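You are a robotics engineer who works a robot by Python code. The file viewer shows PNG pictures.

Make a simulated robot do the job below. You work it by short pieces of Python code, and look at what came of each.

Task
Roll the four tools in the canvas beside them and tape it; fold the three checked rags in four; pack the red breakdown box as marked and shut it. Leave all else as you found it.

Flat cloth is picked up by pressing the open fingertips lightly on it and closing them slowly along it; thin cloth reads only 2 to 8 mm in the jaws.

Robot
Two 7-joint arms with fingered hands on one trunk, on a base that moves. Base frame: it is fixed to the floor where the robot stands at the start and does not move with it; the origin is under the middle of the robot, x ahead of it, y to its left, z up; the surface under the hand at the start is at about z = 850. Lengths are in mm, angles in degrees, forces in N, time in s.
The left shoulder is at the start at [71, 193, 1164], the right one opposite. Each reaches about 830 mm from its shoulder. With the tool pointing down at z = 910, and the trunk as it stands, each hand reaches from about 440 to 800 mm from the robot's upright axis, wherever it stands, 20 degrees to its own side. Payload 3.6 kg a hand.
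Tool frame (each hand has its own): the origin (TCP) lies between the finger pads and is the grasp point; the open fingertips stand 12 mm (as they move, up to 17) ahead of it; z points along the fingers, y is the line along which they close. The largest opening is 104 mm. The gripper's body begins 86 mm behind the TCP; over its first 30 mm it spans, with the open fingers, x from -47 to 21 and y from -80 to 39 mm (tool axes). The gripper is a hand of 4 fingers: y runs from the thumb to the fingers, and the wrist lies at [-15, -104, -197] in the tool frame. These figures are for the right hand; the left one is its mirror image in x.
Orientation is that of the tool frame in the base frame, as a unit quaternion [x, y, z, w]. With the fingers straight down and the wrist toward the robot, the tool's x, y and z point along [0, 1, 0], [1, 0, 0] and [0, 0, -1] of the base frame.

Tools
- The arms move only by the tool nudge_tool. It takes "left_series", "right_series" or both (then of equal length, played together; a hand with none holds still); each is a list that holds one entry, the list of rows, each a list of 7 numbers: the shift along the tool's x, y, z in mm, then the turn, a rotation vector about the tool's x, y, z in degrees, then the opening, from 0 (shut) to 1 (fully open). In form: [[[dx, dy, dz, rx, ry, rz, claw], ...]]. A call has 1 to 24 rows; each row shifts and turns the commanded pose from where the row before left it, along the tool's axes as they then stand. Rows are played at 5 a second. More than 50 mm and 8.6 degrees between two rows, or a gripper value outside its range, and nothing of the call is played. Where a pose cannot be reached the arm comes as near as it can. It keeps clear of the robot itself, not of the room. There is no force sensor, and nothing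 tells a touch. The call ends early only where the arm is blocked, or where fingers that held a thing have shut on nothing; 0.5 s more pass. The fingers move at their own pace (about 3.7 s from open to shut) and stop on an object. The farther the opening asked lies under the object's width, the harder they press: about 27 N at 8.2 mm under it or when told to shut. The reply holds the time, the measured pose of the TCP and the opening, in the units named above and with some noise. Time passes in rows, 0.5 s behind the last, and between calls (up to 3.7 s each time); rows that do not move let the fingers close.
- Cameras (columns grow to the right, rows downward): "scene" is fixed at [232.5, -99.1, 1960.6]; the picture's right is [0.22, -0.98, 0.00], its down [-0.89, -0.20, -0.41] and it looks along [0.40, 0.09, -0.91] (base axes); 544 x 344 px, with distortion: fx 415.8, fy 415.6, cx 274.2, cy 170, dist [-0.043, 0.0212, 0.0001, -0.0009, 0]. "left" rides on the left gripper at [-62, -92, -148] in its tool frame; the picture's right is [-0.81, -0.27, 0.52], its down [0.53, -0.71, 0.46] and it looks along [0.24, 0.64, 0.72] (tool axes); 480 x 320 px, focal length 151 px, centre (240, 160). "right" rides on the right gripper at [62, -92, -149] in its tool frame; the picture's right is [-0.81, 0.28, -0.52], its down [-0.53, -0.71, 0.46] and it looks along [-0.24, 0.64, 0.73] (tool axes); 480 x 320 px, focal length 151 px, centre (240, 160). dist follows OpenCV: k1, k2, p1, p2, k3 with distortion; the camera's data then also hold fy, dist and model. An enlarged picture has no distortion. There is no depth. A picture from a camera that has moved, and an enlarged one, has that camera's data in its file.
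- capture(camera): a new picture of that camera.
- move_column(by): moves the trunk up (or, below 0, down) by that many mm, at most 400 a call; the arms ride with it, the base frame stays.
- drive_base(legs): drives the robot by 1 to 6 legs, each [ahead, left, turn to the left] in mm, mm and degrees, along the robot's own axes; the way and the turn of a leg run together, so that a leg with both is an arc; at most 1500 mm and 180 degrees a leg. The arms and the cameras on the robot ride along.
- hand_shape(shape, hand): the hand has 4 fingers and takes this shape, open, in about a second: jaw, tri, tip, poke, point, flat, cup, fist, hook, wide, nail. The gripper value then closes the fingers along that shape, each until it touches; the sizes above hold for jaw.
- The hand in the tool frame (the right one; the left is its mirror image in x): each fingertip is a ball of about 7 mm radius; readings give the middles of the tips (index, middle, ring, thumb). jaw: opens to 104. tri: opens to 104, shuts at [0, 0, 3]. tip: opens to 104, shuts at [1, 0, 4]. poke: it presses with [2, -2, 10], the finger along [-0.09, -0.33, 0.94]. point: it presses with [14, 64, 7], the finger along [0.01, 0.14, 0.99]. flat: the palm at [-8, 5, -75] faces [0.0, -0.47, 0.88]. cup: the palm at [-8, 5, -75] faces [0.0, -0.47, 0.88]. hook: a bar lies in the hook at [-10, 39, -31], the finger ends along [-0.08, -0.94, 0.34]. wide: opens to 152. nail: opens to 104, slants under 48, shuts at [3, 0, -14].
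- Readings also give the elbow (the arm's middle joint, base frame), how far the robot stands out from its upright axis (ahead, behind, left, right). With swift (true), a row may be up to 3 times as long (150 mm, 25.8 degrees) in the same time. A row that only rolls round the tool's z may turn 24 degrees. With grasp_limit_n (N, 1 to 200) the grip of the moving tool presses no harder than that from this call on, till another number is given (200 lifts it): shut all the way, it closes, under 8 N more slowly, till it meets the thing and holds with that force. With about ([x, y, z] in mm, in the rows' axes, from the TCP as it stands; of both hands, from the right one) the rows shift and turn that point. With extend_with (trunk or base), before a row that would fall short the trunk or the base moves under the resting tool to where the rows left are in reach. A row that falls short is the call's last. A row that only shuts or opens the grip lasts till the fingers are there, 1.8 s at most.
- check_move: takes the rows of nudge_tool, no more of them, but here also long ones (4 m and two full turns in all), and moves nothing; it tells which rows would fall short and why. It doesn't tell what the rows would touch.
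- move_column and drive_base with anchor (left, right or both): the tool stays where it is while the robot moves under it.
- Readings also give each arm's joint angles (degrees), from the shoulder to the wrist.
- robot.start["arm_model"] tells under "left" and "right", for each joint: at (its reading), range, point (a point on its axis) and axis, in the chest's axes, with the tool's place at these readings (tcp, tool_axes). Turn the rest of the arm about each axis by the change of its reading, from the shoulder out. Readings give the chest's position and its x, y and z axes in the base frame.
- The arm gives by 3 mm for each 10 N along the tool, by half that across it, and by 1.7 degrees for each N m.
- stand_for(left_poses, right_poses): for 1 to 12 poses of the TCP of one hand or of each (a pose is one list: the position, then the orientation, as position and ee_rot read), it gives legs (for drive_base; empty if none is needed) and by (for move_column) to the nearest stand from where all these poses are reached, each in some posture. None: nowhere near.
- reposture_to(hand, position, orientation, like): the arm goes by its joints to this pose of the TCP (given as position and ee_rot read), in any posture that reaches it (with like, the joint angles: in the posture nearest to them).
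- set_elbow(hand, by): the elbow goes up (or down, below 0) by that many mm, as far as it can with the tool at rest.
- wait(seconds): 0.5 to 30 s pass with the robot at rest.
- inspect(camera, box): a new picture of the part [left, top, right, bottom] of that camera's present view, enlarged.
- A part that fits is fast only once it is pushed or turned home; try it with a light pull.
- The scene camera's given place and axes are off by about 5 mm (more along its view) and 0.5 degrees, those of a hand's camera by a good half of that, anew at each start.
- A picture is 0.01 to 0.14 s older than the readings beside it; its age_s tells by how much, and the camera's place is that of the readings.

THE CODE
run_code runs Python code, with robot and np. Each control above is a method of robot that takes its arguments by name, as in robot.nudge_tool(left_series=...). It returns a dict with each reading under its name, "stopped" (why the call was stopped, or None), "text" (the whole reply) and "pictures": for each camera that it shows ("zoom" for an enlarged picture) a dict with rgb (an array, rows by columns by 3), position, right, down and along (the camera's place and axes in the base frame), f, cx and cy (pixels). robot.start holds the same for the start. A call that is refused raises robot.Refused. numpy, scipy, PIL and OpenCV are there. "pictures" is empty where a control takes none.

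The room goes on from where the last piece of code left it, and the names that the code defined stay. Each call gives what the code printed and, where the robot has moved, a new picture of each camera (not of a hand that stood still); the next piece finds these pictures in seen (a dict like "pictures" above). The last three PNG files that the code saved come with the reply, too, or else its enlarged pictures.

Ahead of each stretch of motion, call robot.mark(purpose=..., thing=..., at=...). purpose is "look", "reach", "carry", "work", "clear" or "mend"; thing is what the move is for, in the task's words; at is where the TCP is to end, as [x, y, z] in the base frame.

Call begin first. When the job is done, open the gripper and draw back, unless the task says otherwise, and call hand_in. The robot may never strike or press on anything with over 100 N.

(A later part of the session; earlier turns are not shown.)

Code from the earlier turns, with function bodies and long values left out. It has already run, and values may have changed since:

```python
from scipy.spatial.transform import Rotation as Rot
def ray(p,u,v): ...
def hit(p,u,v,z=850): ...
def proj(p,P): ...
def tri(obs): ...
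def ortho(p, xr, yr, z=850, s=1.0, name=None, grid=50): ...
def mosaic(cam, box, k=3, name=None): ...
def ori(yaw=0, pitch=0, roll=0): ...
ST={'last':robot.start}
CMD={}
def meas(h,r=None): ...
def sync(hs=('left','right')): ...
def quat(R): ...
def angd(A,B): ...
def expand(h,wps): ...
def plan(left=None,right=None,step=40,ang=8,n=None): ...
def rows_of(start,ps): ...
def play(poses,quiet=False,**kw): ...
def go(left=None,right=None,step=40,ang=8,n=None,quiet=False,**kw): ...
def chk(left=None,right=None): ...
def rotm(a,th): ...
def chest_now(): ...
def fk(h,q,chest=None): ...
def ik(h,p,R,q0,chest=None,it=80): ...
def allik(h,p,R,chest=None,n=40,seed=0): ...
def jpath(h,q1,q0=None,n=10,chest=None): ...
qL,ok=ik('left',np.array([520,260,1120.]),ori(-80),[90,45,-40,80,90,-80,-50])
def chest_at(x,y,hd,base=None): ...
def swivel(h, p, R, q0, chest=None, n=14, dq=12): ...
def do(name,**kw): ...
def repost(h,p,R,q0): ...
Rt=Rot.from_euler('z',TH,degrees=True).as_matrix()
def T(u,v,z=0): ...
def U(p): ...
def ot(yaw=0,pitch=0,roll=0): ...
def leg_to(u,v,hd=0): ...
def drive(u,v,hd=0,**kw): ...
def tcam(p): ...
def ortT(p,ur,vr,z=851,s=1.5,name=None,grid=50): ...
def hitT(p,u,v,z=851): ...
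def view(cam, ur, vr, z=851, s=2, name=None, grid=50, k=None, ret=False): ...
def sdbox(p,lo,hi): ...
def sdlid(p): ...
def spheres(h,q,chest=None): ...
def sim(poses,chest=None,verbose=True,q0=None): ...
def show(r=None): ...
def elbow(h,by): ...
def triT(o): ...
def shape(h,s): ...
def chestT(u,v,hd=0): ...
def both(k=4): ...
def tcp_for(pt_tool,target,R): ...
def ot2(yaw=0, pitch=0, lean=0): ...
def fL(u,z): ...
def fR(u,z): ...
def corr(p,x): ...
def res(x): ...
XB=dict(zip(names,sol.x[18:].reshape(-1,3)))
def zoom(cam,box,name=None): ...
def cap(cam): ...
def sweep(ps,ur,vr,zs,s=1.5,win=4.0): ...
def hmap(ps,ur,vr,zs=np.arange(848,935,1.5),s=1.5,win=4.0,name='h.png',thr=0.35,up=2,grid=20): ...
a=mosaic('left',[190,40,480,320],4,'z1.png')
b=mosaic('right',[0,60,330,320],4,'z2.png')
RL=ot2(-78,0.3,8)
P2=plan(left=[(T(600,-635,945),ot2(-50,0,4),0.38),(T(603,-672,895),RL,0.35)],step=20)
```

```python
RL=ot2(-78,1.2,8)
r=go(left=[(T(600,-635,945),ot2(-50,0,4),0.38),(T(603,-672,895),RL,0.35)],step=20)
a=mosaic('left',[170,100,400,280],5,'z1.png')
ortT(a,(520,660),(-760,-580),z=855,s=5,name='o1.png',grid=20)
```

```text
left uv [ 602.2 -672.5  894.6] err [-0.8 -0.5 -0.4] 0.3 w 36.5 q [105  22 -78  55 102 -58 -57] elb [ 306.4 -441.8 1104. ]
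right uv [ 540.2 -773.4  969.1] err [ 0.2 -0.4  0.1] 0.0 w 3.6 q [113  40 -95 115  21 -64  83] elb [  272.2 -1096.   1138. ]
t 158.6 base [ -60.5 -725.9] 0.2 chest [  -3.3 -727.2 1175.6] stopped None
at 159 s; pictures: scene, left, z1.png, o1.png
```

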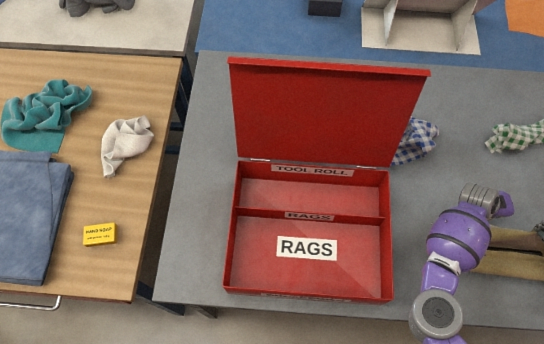

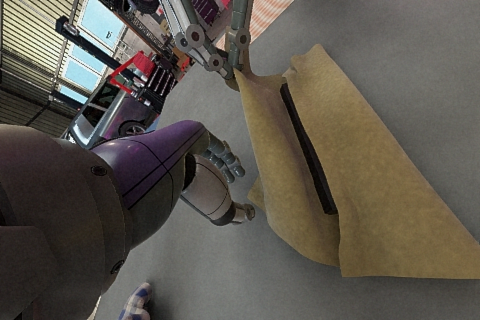

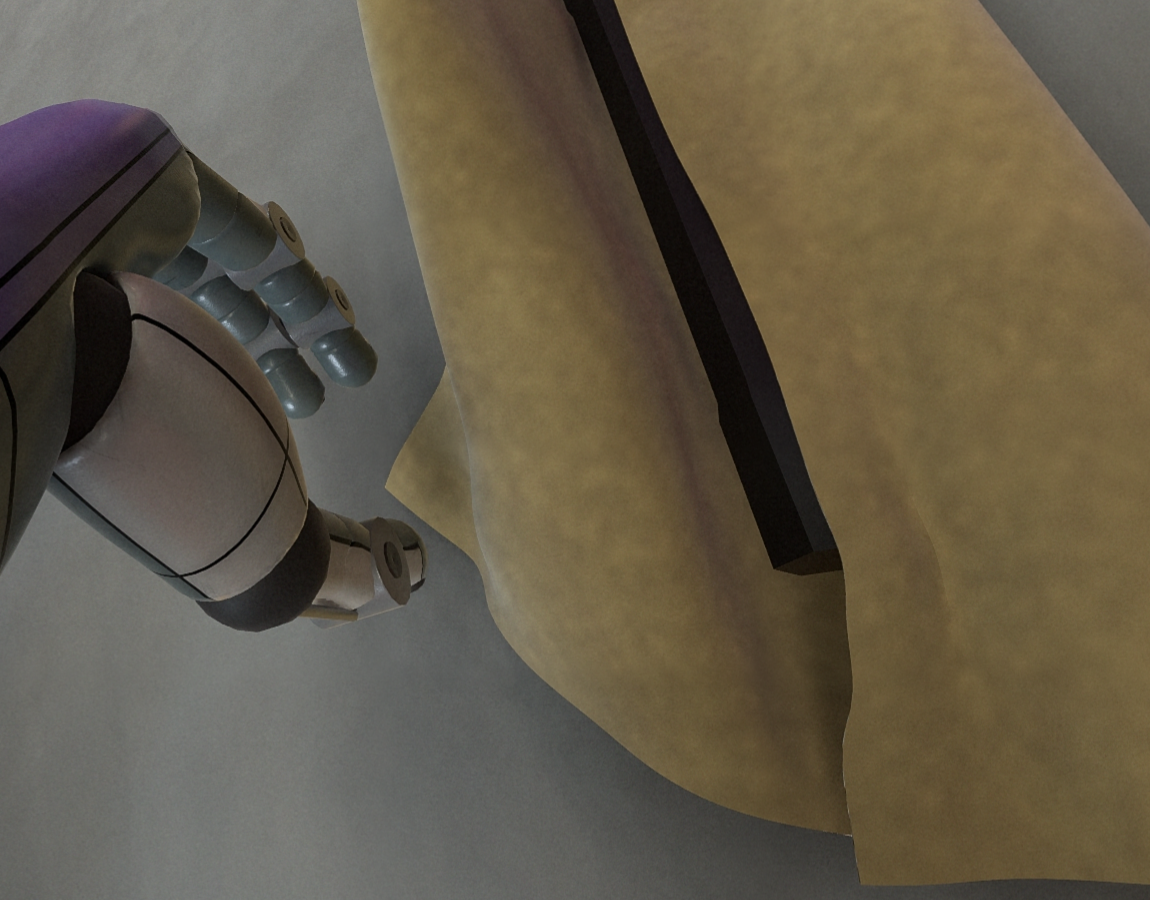

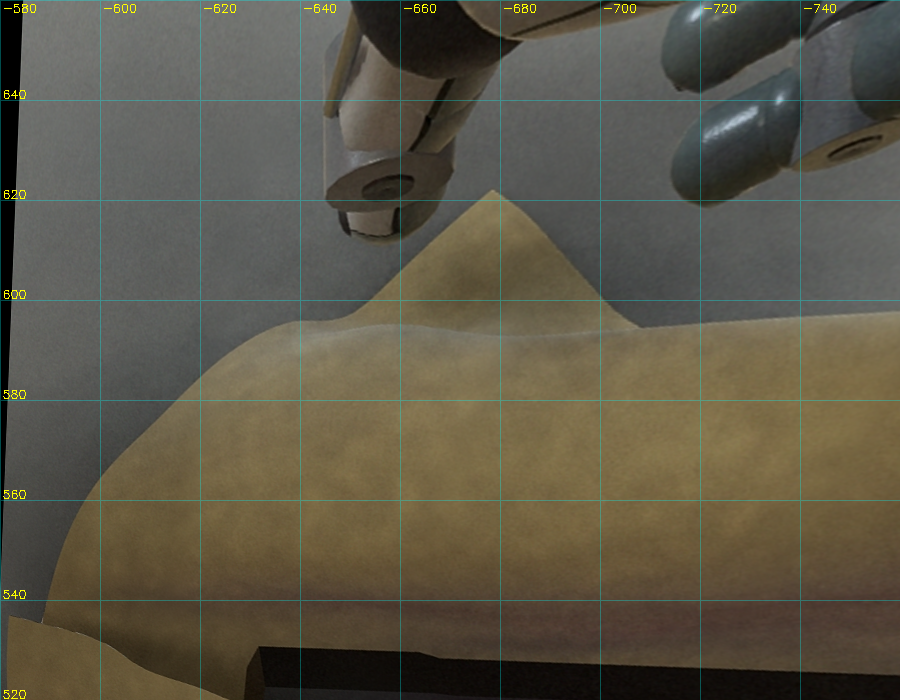

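```python
r=go(left=[(T(599,-676.5,872),None,0.31),(T(599,-676.5,860.5),)],n=[2,3])
r=go(left=[(None,None,0.0),(None,)],n=[8,2],grasp_limit_n=15)
print(r['left_fingertips'])
r=go(left=[(T(599,-676.5,885),)],step=8)
a=mosaic('left',[170,100,400,280],5,'z1.png')
```

```text
left uv [ 598.7 -676.4  862.5] err [-0.3  0.1  2. ] 0.4 w 33.6 q [102  22 -78  54 101 -55 -58] elb [ 303.7 -446.4 1087. ]
right uv [ 539.9 -773.3  969.2] err [-0.1 -0.3  0.2] 0.0 w 3.6 q [113  40 -95 115  21 -64  83] elb [  272.2 -1096.   1138. ]
t 160.5 base [ -60.6 -725.9] 0.2 chest [  -3.7 -727.  1175.7] stopped None
left uv [ 598.6 -676.1  861.8] err [-0.4  0.4  1.3] 0.5 w 7.3 q [102  22 -78  54 101 -55 -58] elb [ 303.7 -446.4 1086. ]
right uv [ 539.9 -773.2  969.1] err [-0.1 -0.2  0.1] 0.0 w 3.6 q [113  40 -95 115  21 -64  83] elb [  272.2 -1096.   1138. ]
t 163.0 base [ -60.6 -725.9] 0.2 chest [  -3.7 -727.  1175.6] stopped None
[[-6.0, 9.5, 2.9], [11.2, 6.4, 2.0], [27.9, 5.8, 0.0], [-0.9, -4.0, -0.1]]
left uv [ 598.6 -676.3  884.6] err [-0.4  0.2 -0.4] 0.4 w 4.6 q [105  23 -80  56 103 -56 -56] elb [ 305.5 -440.6 1101. ]
right uv [ 540.1 -773.4  969.2] err [ 0.1 -0.4  0.2] 0.0 w 3.6 q [113  40 -95 115  21 -64  83] elb [  272.2 -1096.   1138. ]
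t 164.2 base [ -60.5 -725.9] 0.2 chest [  -3.4 -727.1 1175.7] stopped None
at 164 s; pictures: scene, left, z1.png
```

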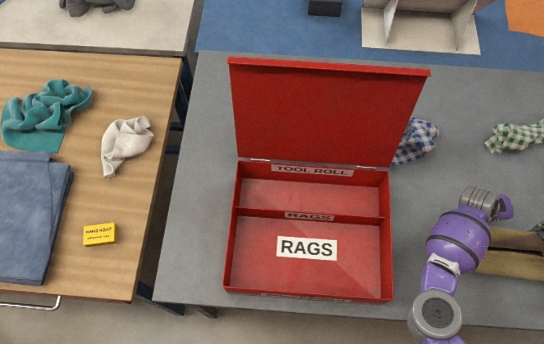

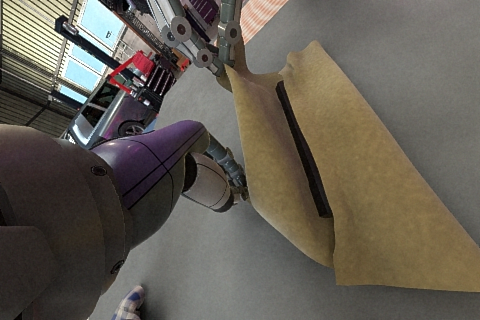

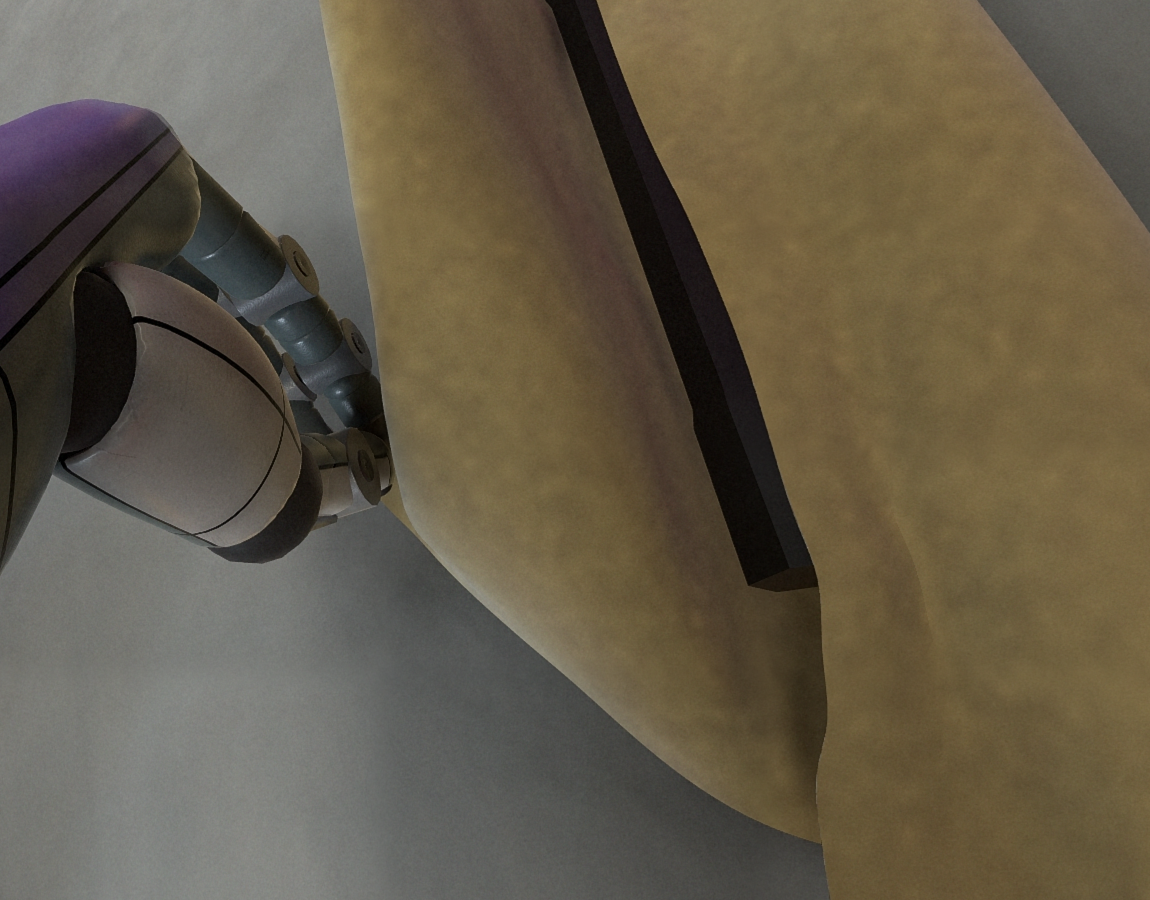

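```python
robot.mark(purpose='work',thing='canvas, far flap',at=T(447,-604,884).tolist())
P2=plan(left=[(T(590,-650,925),ot2(-62,4,4)),(T(552,-618,958),ot2(-40,14,0)),(T(505,-607,950),ot2(-28,24,0)),(T(470,-605,918),ot2(-22,32,0))],
        right=[(T(540,-773,967),ot(12,25)),(T(535,-775,966),ot(11,26)),(T(495,-777,950),ot(9,30)),(T(460,-779,918),ot(7,34))],step=16)
_=sim(P2)
r=play(P2)
a=mosaic('left',[190,20,480,320],4,'z1.png');b=mosaic('right',[0,40,330,320],4,'z2.png');p=zoom('scene',[430,190,544,320],'z3.png')
```

```text
left rows 15 fail None {'box': (72, 'forearm', 13), 'lid': (179, 'wrist', 0), 'table': (79, 'palm', 0)} q [ 78.3  62.1 -73.5 128.5  -0.  -44.6  73.6] elb [ 149.7 -271.6 1062.8]
right rows 15 fail None {'box': (323, 'cam', 13), 'lid': (389, 'palm', 3), 'table': (93, 'palm', 14)} q [  99.7   40.8 -101.9  130.    -8.2  -83.3   96.8] elb [  254.3 -1101.7  1079.2]
arm-arm 82 0
left uv [ 470.  -605.8  917.5] err [-0.  -0.8 -0.5] 0.1 w 0.6 q [ 77  62 -72 129   0 -45  73] elb [ 149.  -272.3 1060. ]
right uv [ 459.8 -778.5  918.2] err [-0.2  0.5  0.2] 0.3 w 3.6 q [ 100   41 -102  130   -8  -84   97] elb [  255.1 -1101.5  1079. ]
t 168.0 base [ -60.5 -725.9] 0.2 chest [  -3.2 -727.1 1175.1] stopped None
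at 168 s; pictures: scene, right, left, z1.png, z2.png, z3.png
```

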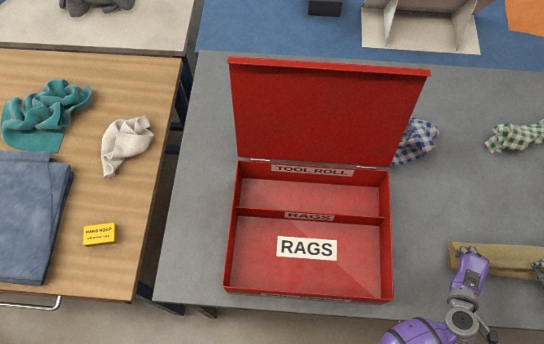

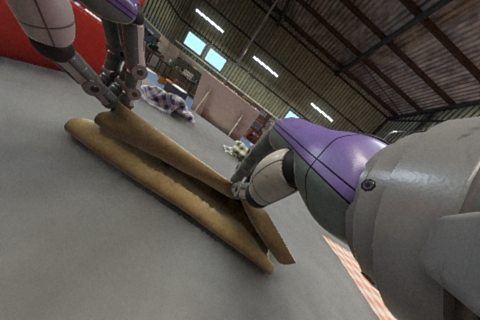

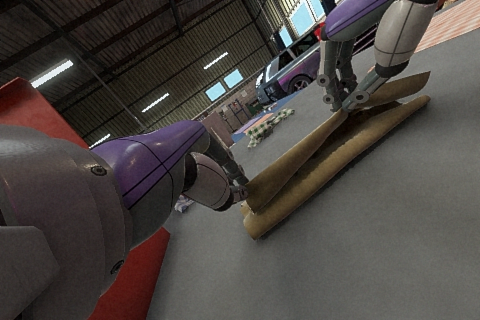

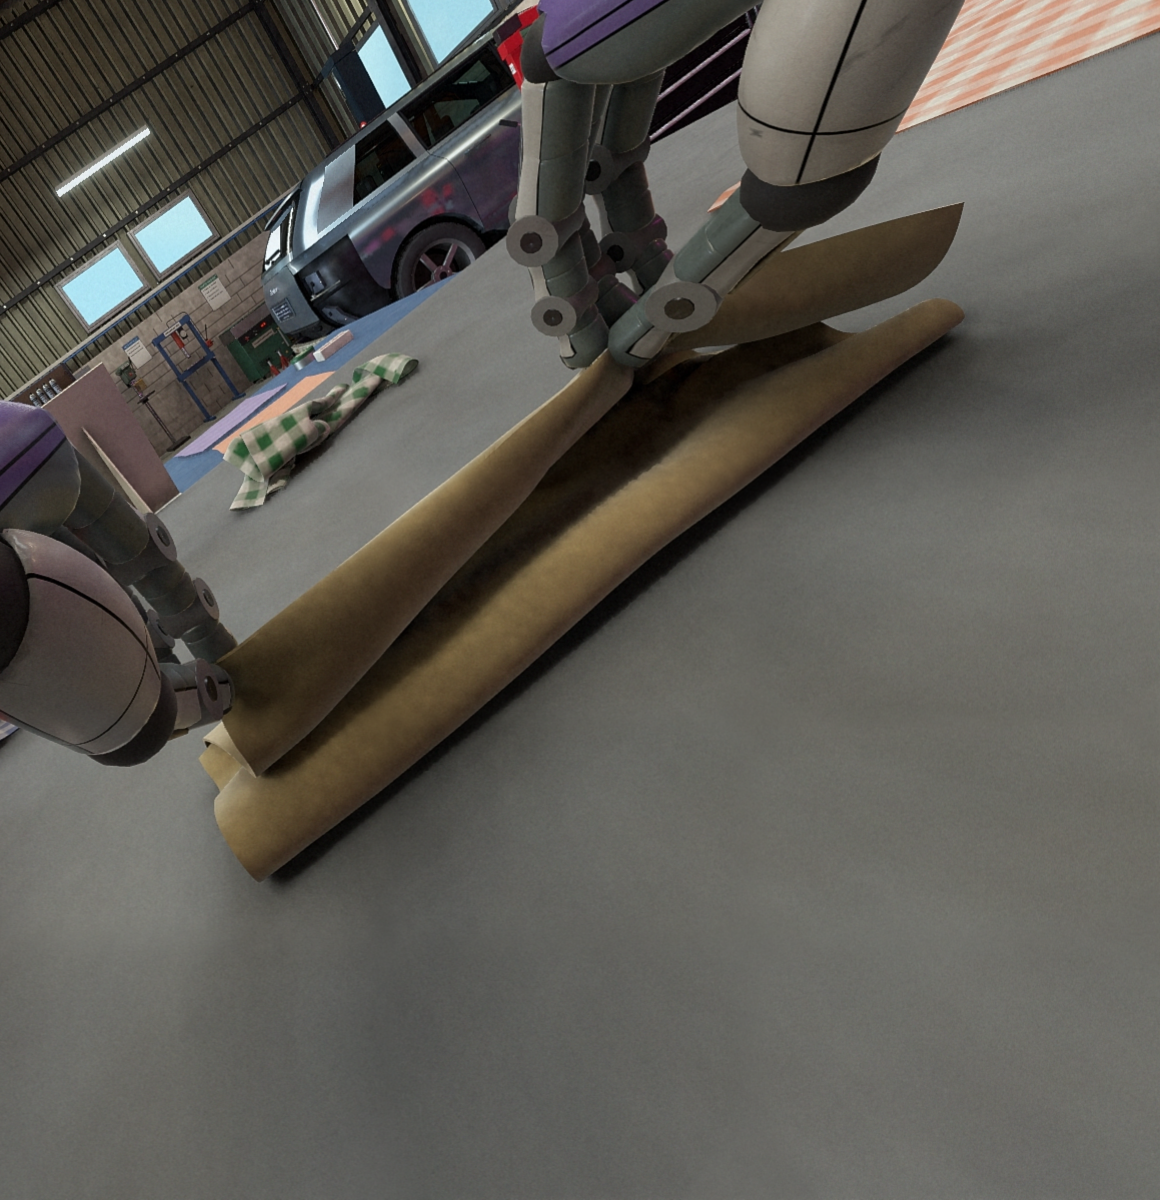

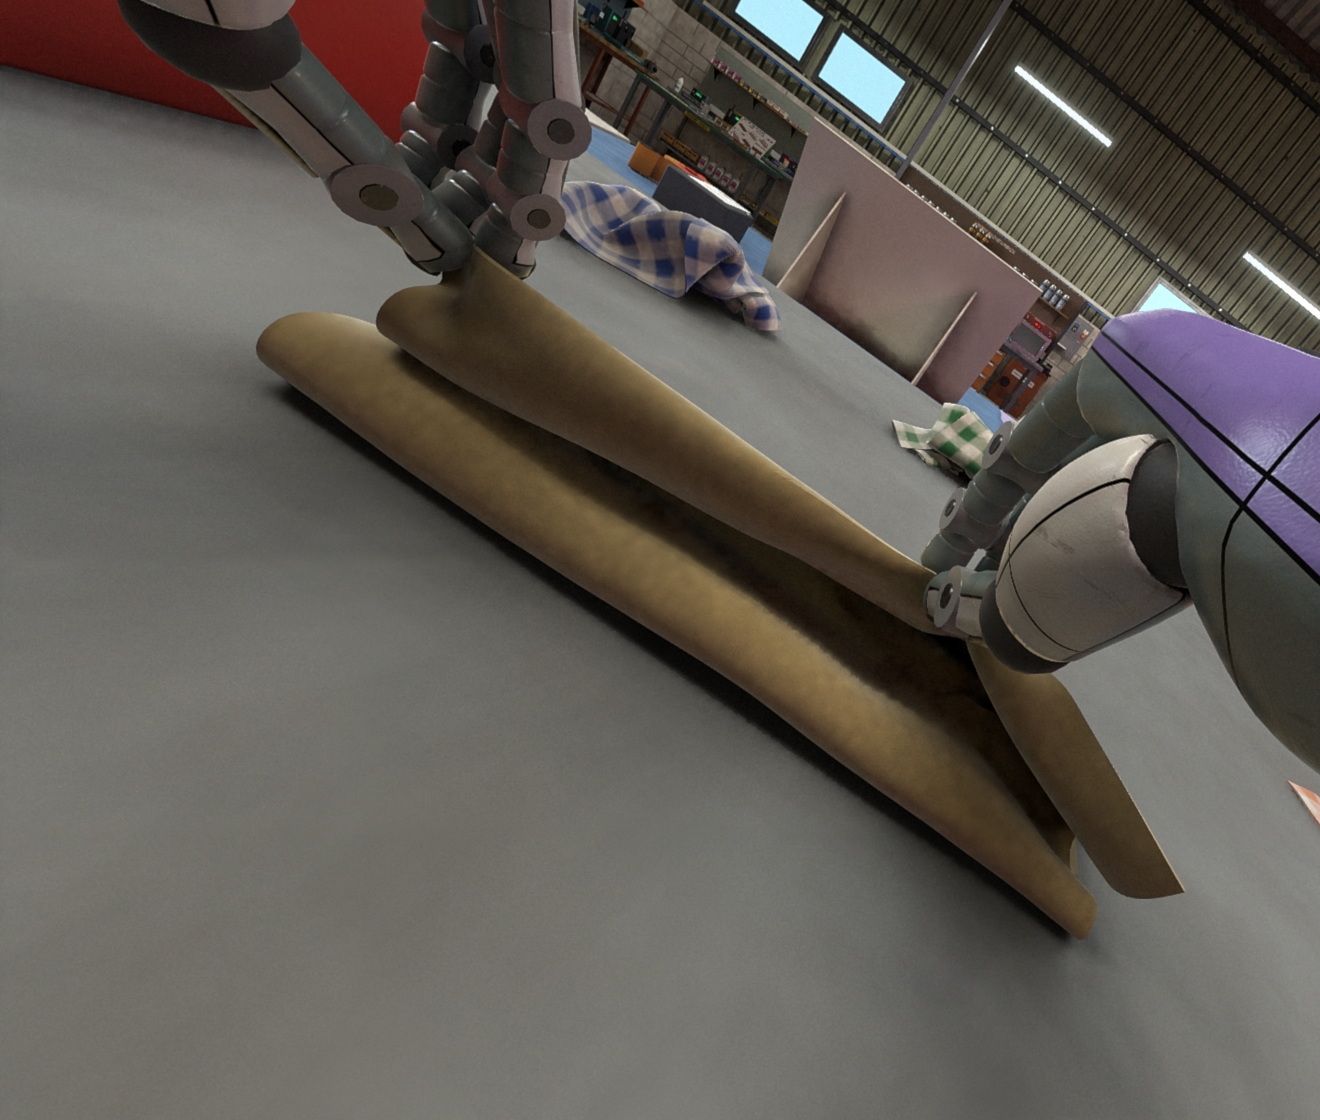

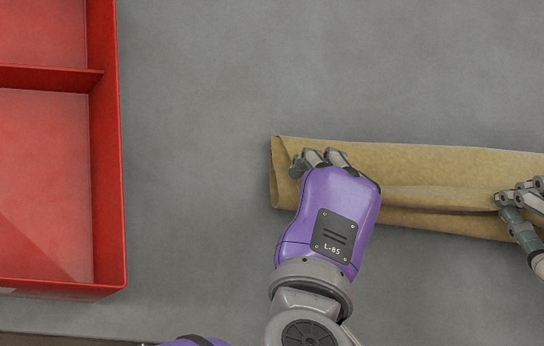

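```python
P2=plan(left=[(T(446,-603,902),ot2(-18,34,0)),(T(430,-601,889),ot2(-16,35,0))],
        right=[(T(444,-779,903),ot(7,35)),(T(430,-780,889),ot(7,36))],step=8)
_=sim(P2)
r=play(P2)
a=mosaic('left',[190,20,480,320],4,'z1.png');b=mosaic('right',[0,40,330,320],4,'z2.png');p=zoom('scene',[430,210,544,300],'z3.png')
```

```text
left rows 7 fail None {'box': (79, 'forearm', 0), 'lid': (269, 'palm', 0), 'table': (62, 'palm', 6)} q [ 65.1  62.  -72.1 134.2 -19.2 -54.1  83.1] elb [ 123.4 -271.9 1034.1]
right rows 7 fail None {'box': (324, 'cam', 0), 'lid': (435, 'palm', 0), 'table': (61, 'palm', 6)} q [  94.4   40.5 -106.4  131.8  -18.6  -87.4   99.8] elb [  245.2 -1100.7  1054.6]
arm-arm 82 6
left uv [ 428.9 -602.5  889.1] err [-1.1 -1.5  0.1] 0.3 w 0.0 q [ 66  62 -73 134 -19 -54  84] elb [ 124.8 -271.7 1035. ]
right uv [ 429.6 -778.4  888.9] err [-0.4  1.6 -0.1] 0.6 w 3.6 q [  95   40 -107  132  -18  -87  100] elb [  245.1 -1101.   1056. ]
t 170.3 base [ -60.5 -725.9] 0.2 chest [  -3.3 -727.  1175.6] stopped None
at 171 s; pictures: scene, right, left, z1.png, z2.png, z3.png
```

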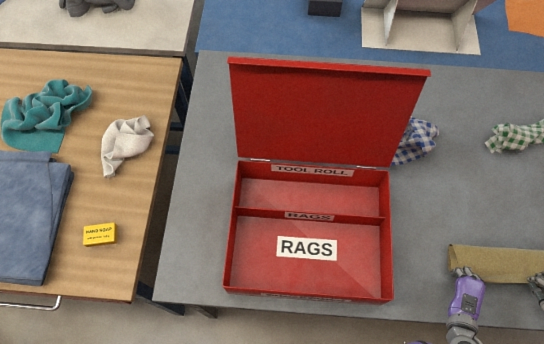

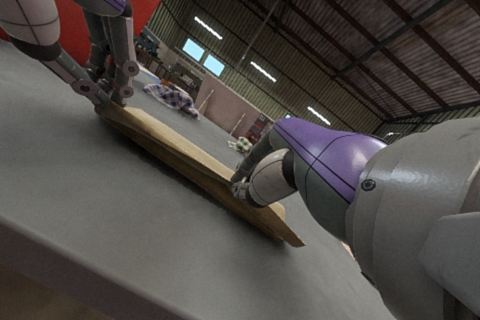

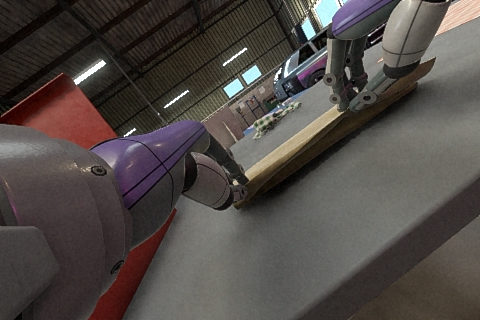

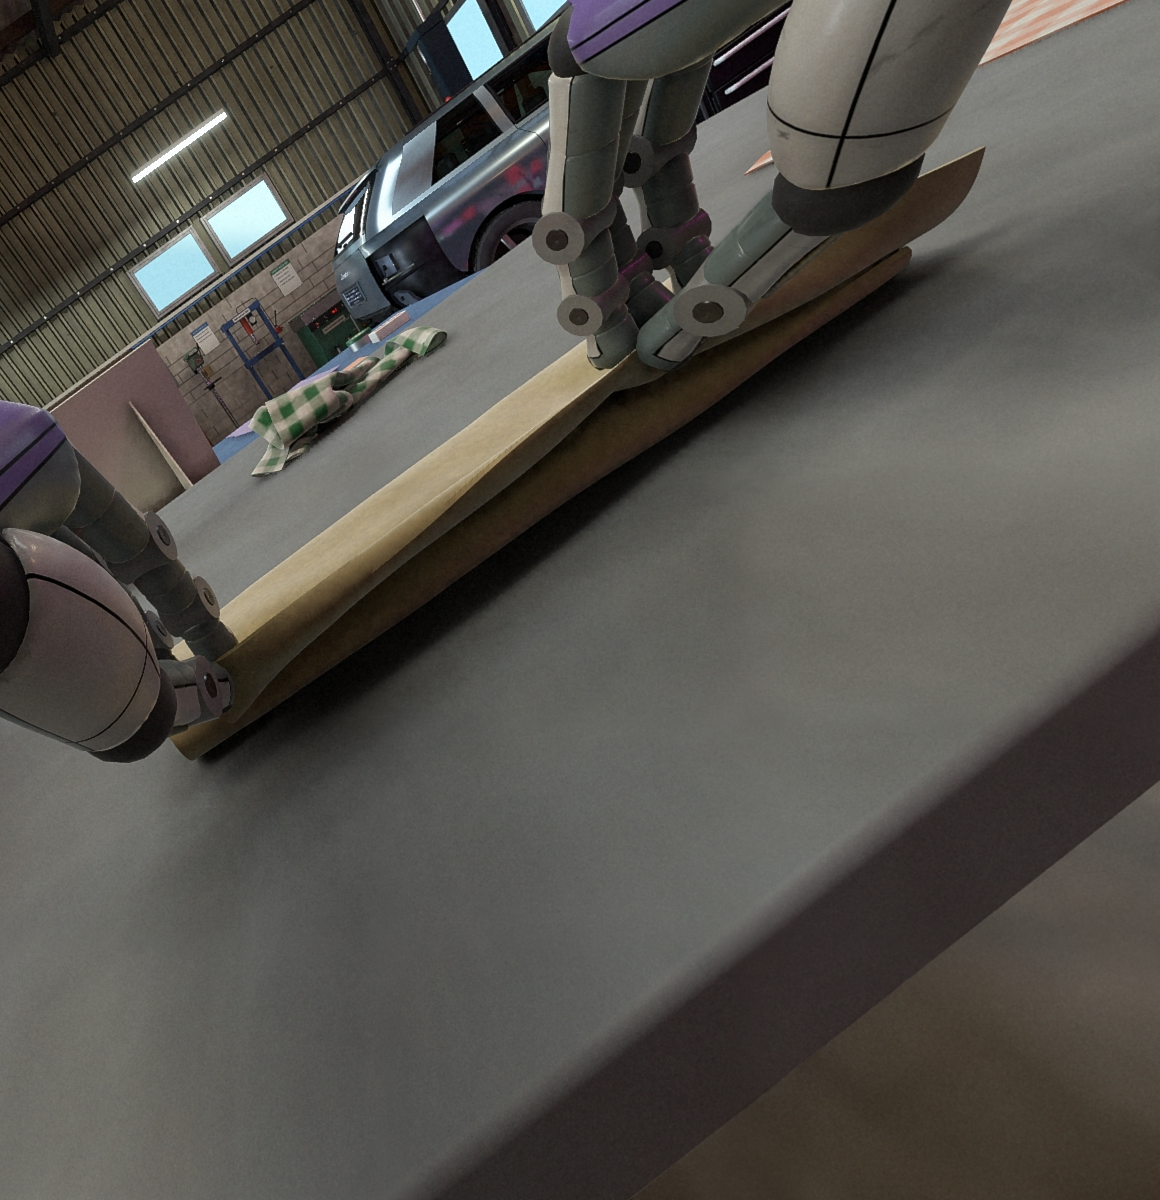

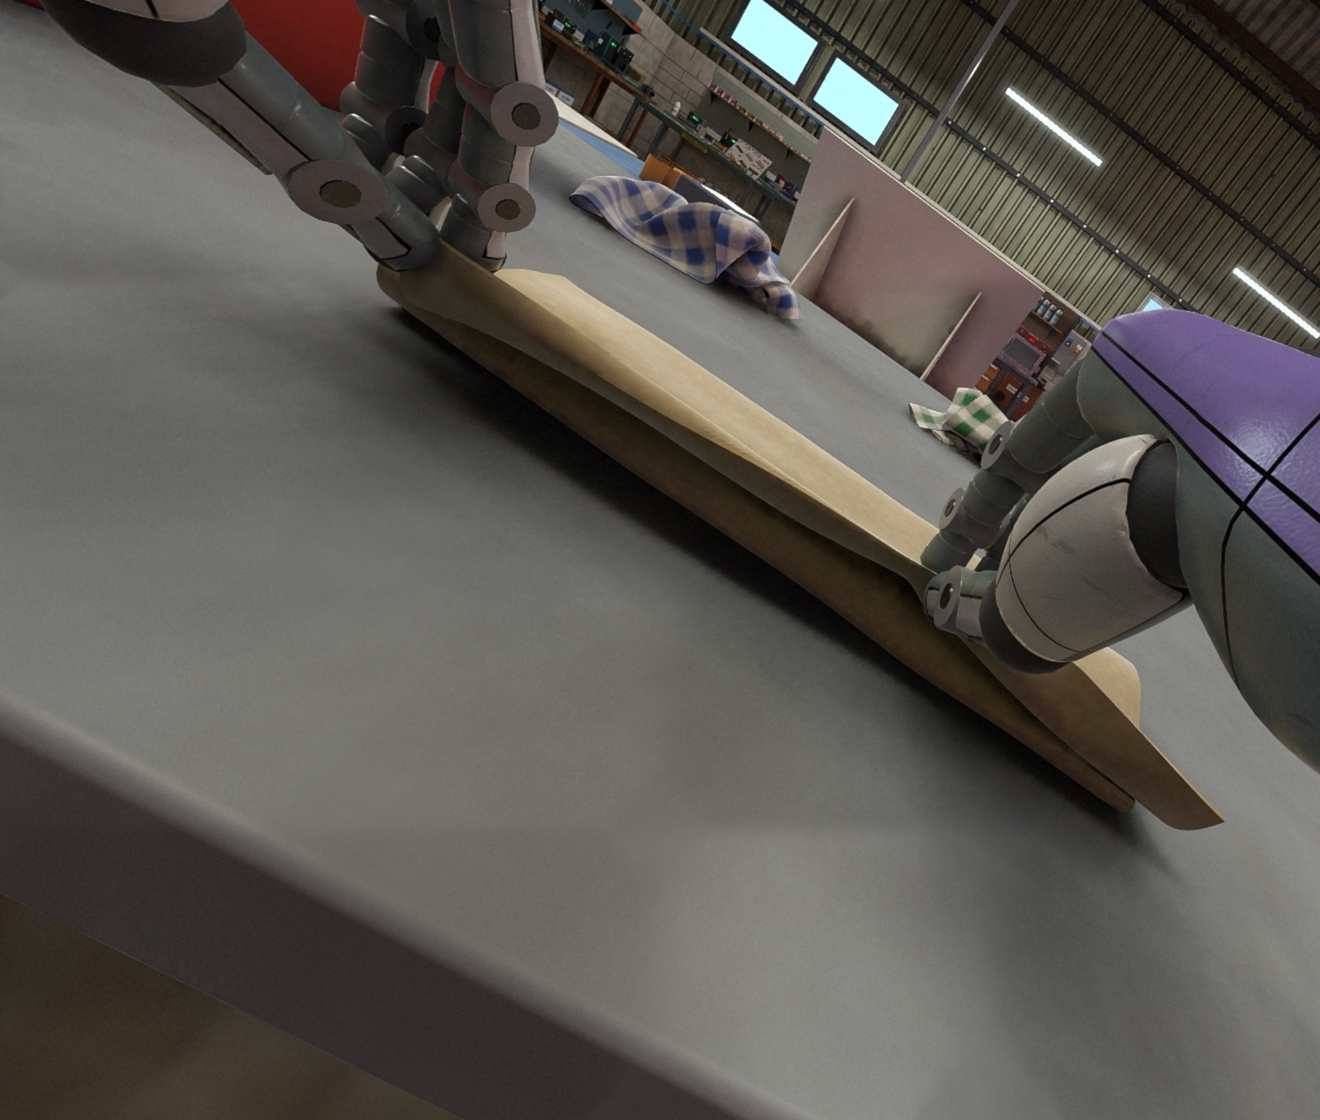

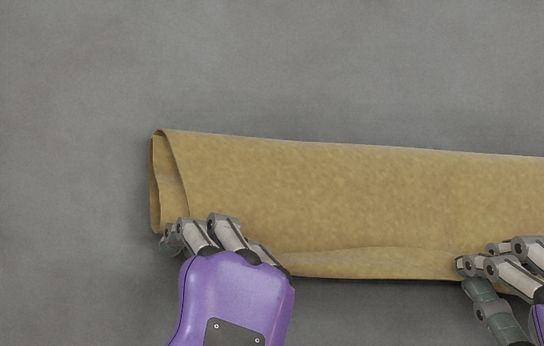

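```python
robot.mark(purpose='clear',thing='canvas roll',at=T(410,-785,945).tolist())
P2=plan(left=[(T(428,-601,888),None,0.26),(T(405,-601,900),ot2(-14,26,0),0.3),(T(410,-595,945),ot2(-10,12,0),0.4)],
        right=[(T(428,-780,888),None,0.26),(T(405,-781,900),ot(7,27),0.3),(T(410,-790,945),ot(6,12),0.4)],n=[5,3,3])
_=sim(P2)
r=play(P2)
a=mosaic('left',[190,20,480,320],4,'z1.png');b=mosaic('right',[0,40,330,320],4)
p=zoom('scene',[430,210,544,300],'z3.png')
H=hmap([a,b],(380,560),(-900,-550),zs=np.arange(848,910,1.0))
```

```text
left rows 11 fail None {'box': (105, 'forearm', 0), 'lid': (298, 'palm', 10), 'table': (61, 'palm', 4)} q [ 86.8  58.1 -67.3 139.5  30.9 -79.2  67.7] elb [ 179.7 -283.6 1077.5]
right rows 11 fail None {'box': (332, 'cam', 3), 'lid': (452, 'palm', 0), 'table': (59, 'palm', 4)} q [108.1  42.7 -91.  136.4  30.2 -88.4  88.6] elb [  260.  -1109.2  1121.7]
arm-arm 66 10
left uv [ 410.  -595.1  945.2] err [ 0.  -0.1  0.2] 0.2 w 41.4 q [ 87  58 -68 140  31 -79  68] elb [ 180.5 -284.2 1078. ]
right uv [ 410.5 -790.5  944.9] err [ 0.5 -0.5 -0.1] 0.1 w 40.9 q [109  43 -92 136  30 -88  89] elb [  260.  -1109.4  1123. ]
t 175.1 base [ -60.6 -725.9] 0.2 chest [  -3.4 -727.1 1175.2] stopped None
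at 175 s; pictures: scene, right, left, z1.png, z3.png, h.png
```

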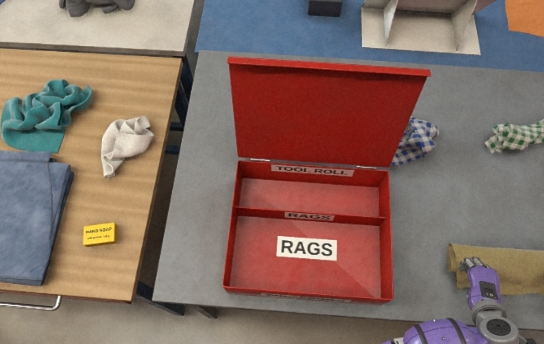

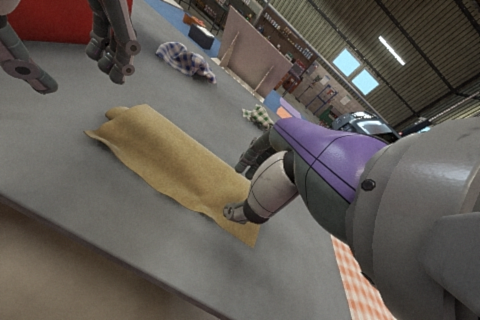

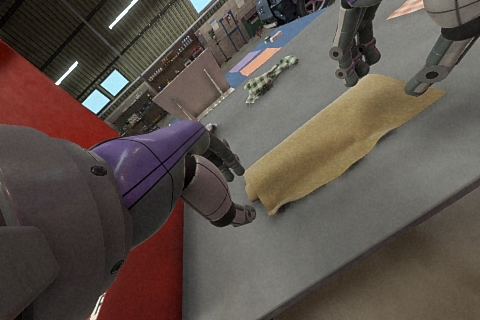

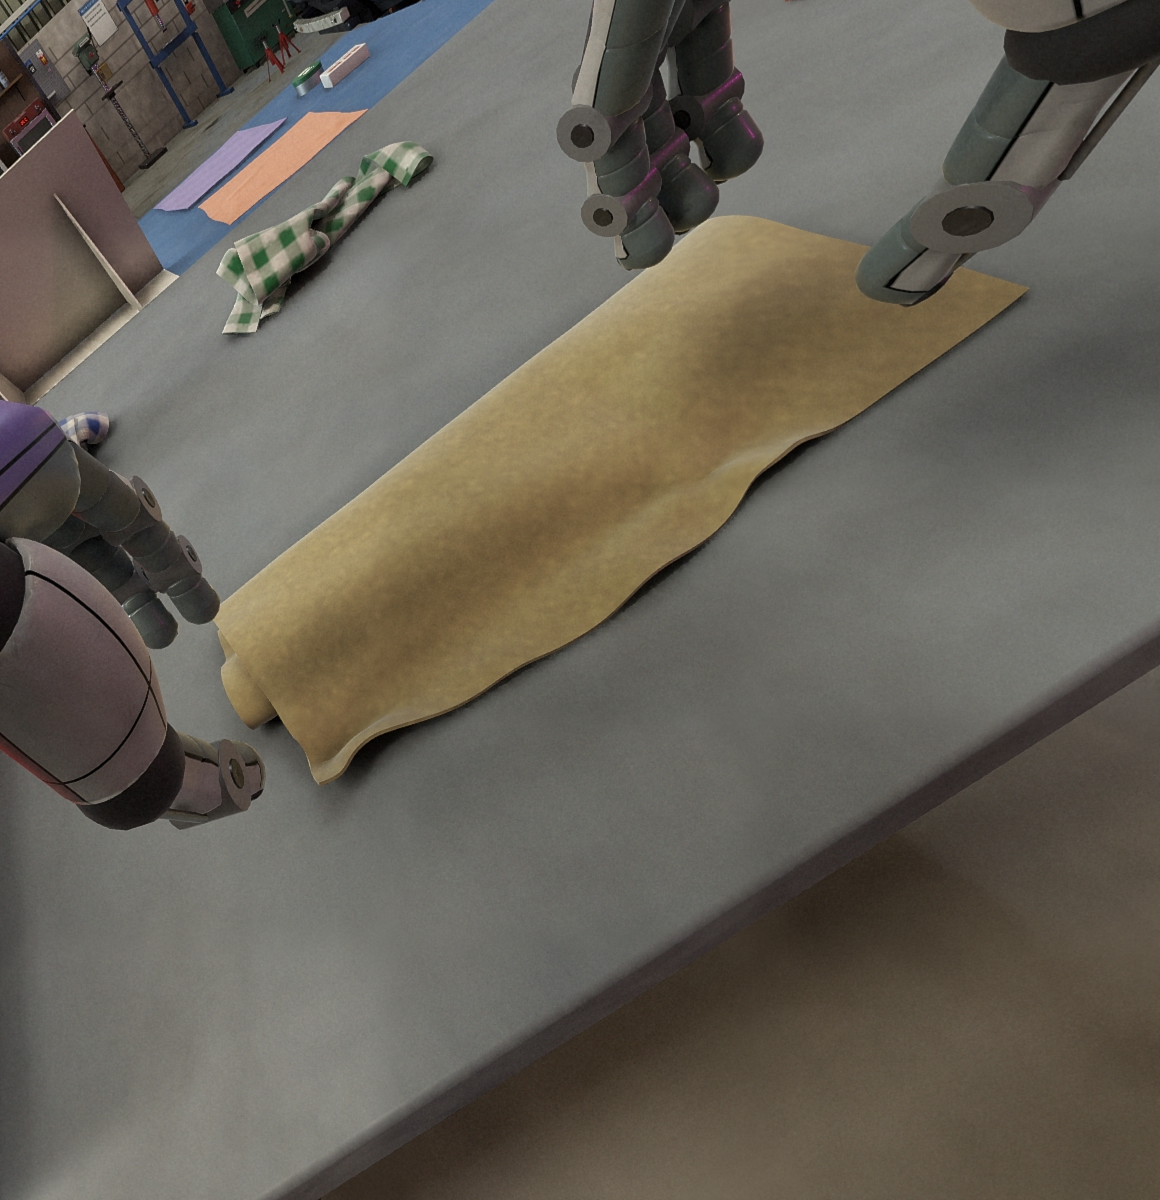

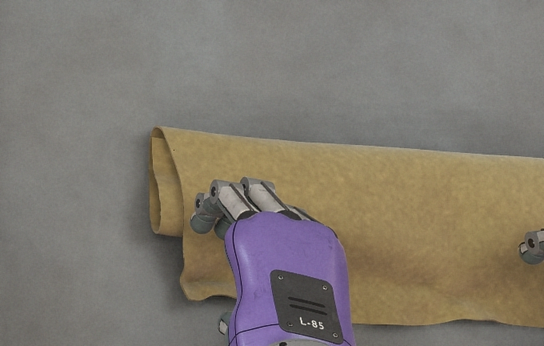

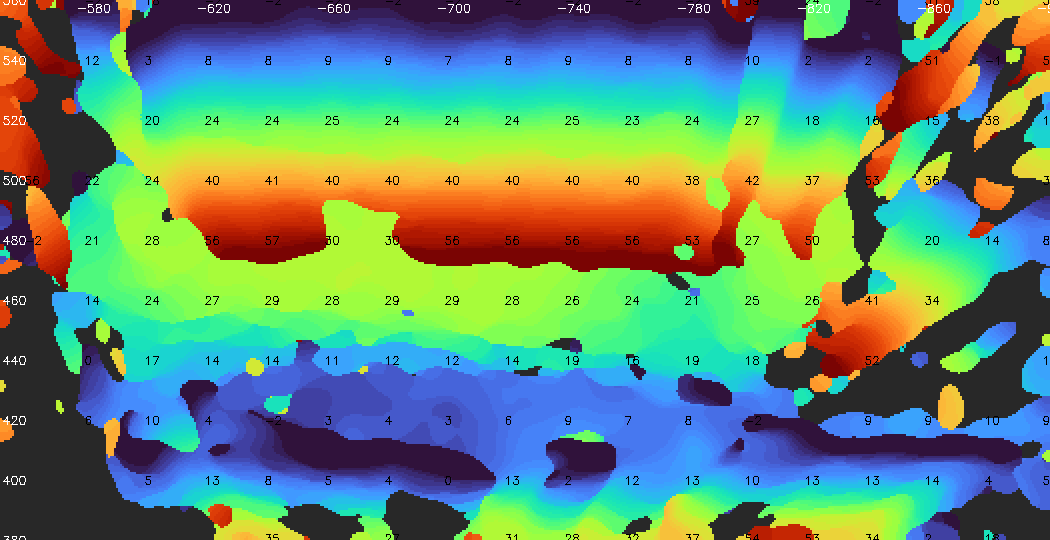

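```python
tipc=(XB['tipL']+XB['tipR'])/2;footc=(XB['footL']+XB['footR'])/2
sd=(tipc-footc)/np.linalg.norm(tipc-footc);sw=XB['tipL']+XB['footL']-XB['tipR']-XB['footR'];sw-=sd*(sw@sd);sw/=np.linalg.norm(sw);sn=np.cross(sd,sw)
def Rtape(a):
    y=-sn;z=-sw*np.cos(np.radians(a))+sd*np.sin(np.radians(a));return np.array([np.cross(y,z),y,z]).T
Pm=tipc-35*sd+2*sw
print(U(Pm))
for a_ in(0,15):
    R_=Rtape(a_)
    print(a_,'wrist',U(Pm+R_@np.array([15,-104,-197])),robot.stand_for(left_poses=[list(Pm)+quat(R_),list(Pm-60*R_[:,2])+quat(R_)]))
for (u_,v_,hd) in((95,50,-45),(150,0,-25),(170,-30,-30),(200,-80,-20),(140,0,-45)):
    ch=chestT(u_,v_,hd)
    for a_ in(0,15):
        s=allik('left',Pm,Rtape(a_),ch,n=12)
        print((u_,v_,hd),a_,'sh',U(fk('left',qL,ch)[2][1]),len(s))
        for q,e in s[:4]: print('    ',q,U(e))
```

```text
[875.9 -78.2 948.9]
0 wrist [ 855.3  137.2 1003.9] {'stopped': None, 'text': 'legs: [[300.0, 600.0, 0.0], [0.0, 0.0, -30.0]]\nby: 0.0', 'legs': [[300.0, 600.0, 0.0], [0.0, 0.0, -30.0]], 'by': 0.0, 'pictures': {}}
15 wrist [821.9 137.9 964.6] {'stopped': None, 'text': 'legs: [[300.0, 600.0, 0.0], [0.0, 0.0, -30.0]]\nby: 0.0', 'legs': [[300.0, 600.0, 0.0], [0.0, 0.0, -30.0]], 'by': 0.0, 'pictures': {}}
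(95, 50, -45) 0 sh [ 283.4  131.9 1165.7] 7
     [  75.8   42.8    9.7   31.   -94.1   74.9 -141.4] [ 567.3  152.4 1034.7]
     [ 85.8  31.3  59.   30.8  32.1 -87.9  30.6] [ 570.   103.8 1042.2]
     [  83.5   55.9  -51.1   30.9  -36.9   61.2 -148.2] [ 577.1  185.1 1070.1]
     [107.4  31.5 123.   31.1 -42.  -86.3  10.7] [ 587.1   87.4 1102.4]
(95, 50, -45) 15 sh [ 283.4  131.9 1165.7] 9
     [  62.6   35.7   25.4   46.5  -94.    68.6 -131.6] [532.7 153.8 977.1]
     [ 79.2  21.9  68.2  46.5  37.9 -87.7  38. ] [541.4  73.1 997.8]
     [  69.1   60.5  -45.4   46.6  -19.    45.7 -149.4] [ 558.6  225.8 1048.9]
     [109.8  26.6 130.9  46.6 -35.8 -88.3   7.4] [ 582.2   58.1 1106.9]
(150, 0, -25) 0 sh [ 299.   141.5 1165.7] 8
     [  77.8   27.6   -5.8   43.5  -93.1   73.3 -134.6] [ 567.7  172.4 1007.5]
     [ 86.6   7.7  51.6  43.6  29.  -93.2  33. ] [ 570.7   85.1 1020. ]
     [  96.5   44.4  -79.6   43.8  -24.6   52.2 -148.6] [ 589.   224.  1080.4]
     [ 115.8   40.1 -132.6   43.4   27.4   52.8 -168.9] [ 605.   201.7 1135. ]
(150, 0, -25) 15 sh [ 299.   141.5 1165.7] 9
     [  66.8   23.5    4.6   54.7  -92.    65.8 -127.2] [534.1 171.3 960.6]
     [ 78.    2.8  51.7  54.8  41.7 -88.8  41.9] [540.3  70.6 978.7]
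     [  84.9   47.9  -67.8   54.7  -17.9   40.4 -149. ] [ 568.5  250.7 1048.8]
     [ 103.5   48.5 -107.    54.9   22.6   40.8 -169.6] [ 587.6  243.8 1099.2]
(170, -30, -30) 0 sh [ 330.8   97.9 1165.7] 9
     [  63.7   33.2    8.6   59.6  -95.1   78.3 -128.9] [568.3 161.8 971.6]
     [  78.5   10.5   54.2   59.5   34.5 -103.1   36.7] [581.4  45.1 985.2]
     [  87.4   60.4  -71.3   59.5  -25.7   48.6 -147.4] [ 596.5  241.6 1082.2]
     [ -62.3  122.    53.5   59.7   17.9   47.3 -170. ] [ 617.4  223.1 1146.2]
(170, -30, -30) 15 sh [ 330.8   97.9 1165.7] 10
     [  55.5   26.1   19.1   67.3  -94.9   71.9 -123. ] [534.2 148.6 932.8]
     [ 122.9   55.9 -145.    67.5   55.8   48.3  170. ] [ 620.1  218.1 1157.1]
     [ 70.7   6.5  54.8  67.4  47.3 -96.1  46.4] [550.2  38.7 949.9]
     [  72.3   61.7  -57.8   67.5  -15.    37.9 -150.9] [ 574.4  260.5 1054.2]
(200, -80, -20) 0 sh [ 336.1   73.9 1165.7] 8
     [  66.5   28.7    2.2   60.8  -94.5   80.7 -129.6] [568.1 149.5 969. ]
     [ 67.6  21.7  14.5  60.8  73.2 -88.2  49. ] [569.4 118.3 961.3]
     [  93.    54.6  -78.5   60.8  -25.1   50.3 -148.6] [ 593.5  232.7 1083.6]
     [ 117.6   51.3 -125.9   60.8   15.7   48.9 -170. ] [ 615.1  215.3 1146.1]
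(200, -80, -20) 15 sh [ 336.1   73.9 1165.7] 9
     [  57.6   22.9   11.9   68.4  -93.7   74.2 -123.4] [534.2 136.6 931.1]
     [ 65.6   6.3  38.9  68.5  58.9 -93.1  50.7] [546.5  52.6 934.4]
     [  79.5   56.6  -66.2   68.4  -16.6   40.3 -150.5] [ 569.6  250.1 1053.2]
     [ 116.4    1.3  130.7   68.4  -42.3 -101.7   -4.4] [ 637.9   -5.4 1136.5]
(140, 0, -45) 0 sh [ 328.4   81.9 1165.7] 10
     [  54.4   40.9   28.    57.8  -96.7   81.1 -130.7] [567.4 146.4 973.6]
     [  74.7   24.3   64.1   57.8   36.5 -103.4   36.5] [582.2  42.7 986.1]
     [  61.    71.8  -41.6   57.8  -26.8   51.3 -147.8] [ 591.2  229.6 1080.1]
     [ -64.   106.1   55.    57.8   17.2   49.8 -169.8] [ 612.9  211.7 1144.5]
(140, 0, -45) 15 sh [ 328.4   81.9 1165.7] 8
     [  49.4   31.1   39.8   65.9  -98.3   76.4 -124.5] [534.1 126.6 933.5]
     [  72.1   17.    72.7   65.9   40.9 -100.2   42.6] [558.1  18.2 962.3]
     [  42.6   70.9  -27.3   65.9  -11.1   40.2 -153.5] [ 572.  249. 1061.]
     [ 115.1   25.7  130.8   66.   -40.3 -100.5   -2.3] [ 628.9    0.1 1131.4]
at 175 s; pictures: scene
```

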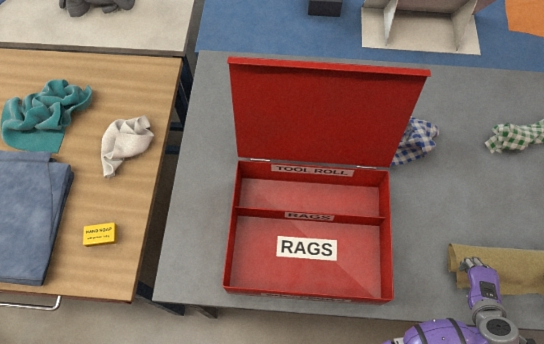

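```python
def base_now():
    b=ST['last']['robot x, y, heading'];return np.array([b[0],b[1],0.]),b[2]
def rel(x,y,z):
    b,h=base_now();return b+Rot.from_euler('z',h,degrees=True).as_matrix()@np.array([x,y,z],float)
def Rz(a): return Rot.from_euler('z',a,degrees=True).as_matrix()
Rc=Rz(22)@Rtape(0)
P2=plan(left=[(rel(450,220,1050),Rot.from_matrix(CMD['left'][1]).as_matrix()@Rot.from_rotvec(0.4*Rot.from_matrix(CMD['left'][1].T@Rc).as_rotvec()).as_matrix(),0.5),(rel(400,370,1090),Rc,0.5)],
        right=[(rel(450,-190,1030),ot(5,5),0.4),(rel(400,-320,1070),ot(5,0),0.4)],step=40)
rs=sim(P2)
ch=chestT(190,-100,-22);q1=rs['left'][-1][0];q1r=rs['right'][-1][0]
p0=fk('left',q1,ch)[0];print('after drive',U(p0),U(fk('right',q1r,ch)[0]))
Rg=Rtape(0)
path=[[p0+(Pm-130*Rg[:,2]+[0,0,40]-p0)*t,Rg,.3] for t in np.linspace(0,1,8)]+[[Pm-k*Rg[:,2]+[0,0,max(0,k-60)*.55],Rg,.3] for k in (110,90,60,30,0)]
rs2=sim({'left':path},chest=ch,q0={'left':q1})
for q,S in rs2['left'][::2]: print(q,U(fk('left',q,ch)[2][3]))
chk(left=[(rel(400,370,1090),Rc)],right=[(rel(400,-320,1070),ot(5,0))])
```

```text
left rows 14 fail None {'box': (68, 'palm', 13), 'lid': (275, 'palm', 4), 'table': (144, 'palm', 0)} q [102.3 106.  -82.3  98.9 162.  -62.8  34.9] elb [ -41.3 -226.6 1185.5]
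right rows 14 fail None {'box': (367, 'cam', 0), 'lid': (475, 'palm', 0), 'table': (143, 'palm', 0)} q [126.9  94.3 -74.8 134.5  84.6 -77.4  36.8] elb [   18.5 -1232.9  1174. ]
arm-arm 110 0
after drive [ 699.5   93.2 1090. ] [ 441.  -546.5 1070. ]
left rows 13 fail 7 {'box': (134, 'forearm', 12), 'lid': (112, 'forearm', 7), 'table': (47, 'palm', 12)} q [ 90.6  57.  -74.7  57.1 154.6 -54.7  30.1] elb [ 586.3  211.2 1082.5]
arm-arm 273 7
[102.4 106.1 -82.4  99.1 162.  -62.6  35. ] [ 395.9  355.1 1185.6]
[101.6  93.5 -83.5  85.5 161.5 -63.   32.7] [ 459.   335.3 1166.1]
[101.1  79.8 -84.   67.3 161.6 -66.9  29.7] [ 520.3  298.1 1143.7]
[101.4  61.3 -84.1  37.5 161.5 -77.4  25. ] [ 585.3  226.3 1117.6]
[ 99.9  45.1 -75.1  11.1 153.4 -86.6  20.7] [ 620.5  148.5 1096.9]
[ 92.2  53.7 -73.8  39.3 155.6 -68.5  24.9] [ 595.6  195.3 1081.9]
[ 90.6  57.  -74.7  57.1 154.6 -54.7  30.1] [ 586.3  211.2 1082.5]
every row is in reach
left fingertips at the last pose, as now bent (base frame): [[412.0, -299.0, 1078.0], [402.0, -301.0, 1064.0], [391.0, -300.0, 1051.0], [366.0, -308.0, 1108.0]]
right fingertips at the last pose, as now bent (base frame): [[520.0, -970.0, 1065.0], [524.0, -987.0, 1065.0], [528.0, -1003.0, 1069.0], [466.0, -989.0, 1066.0]]
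at 175 s; pictures: scene
```

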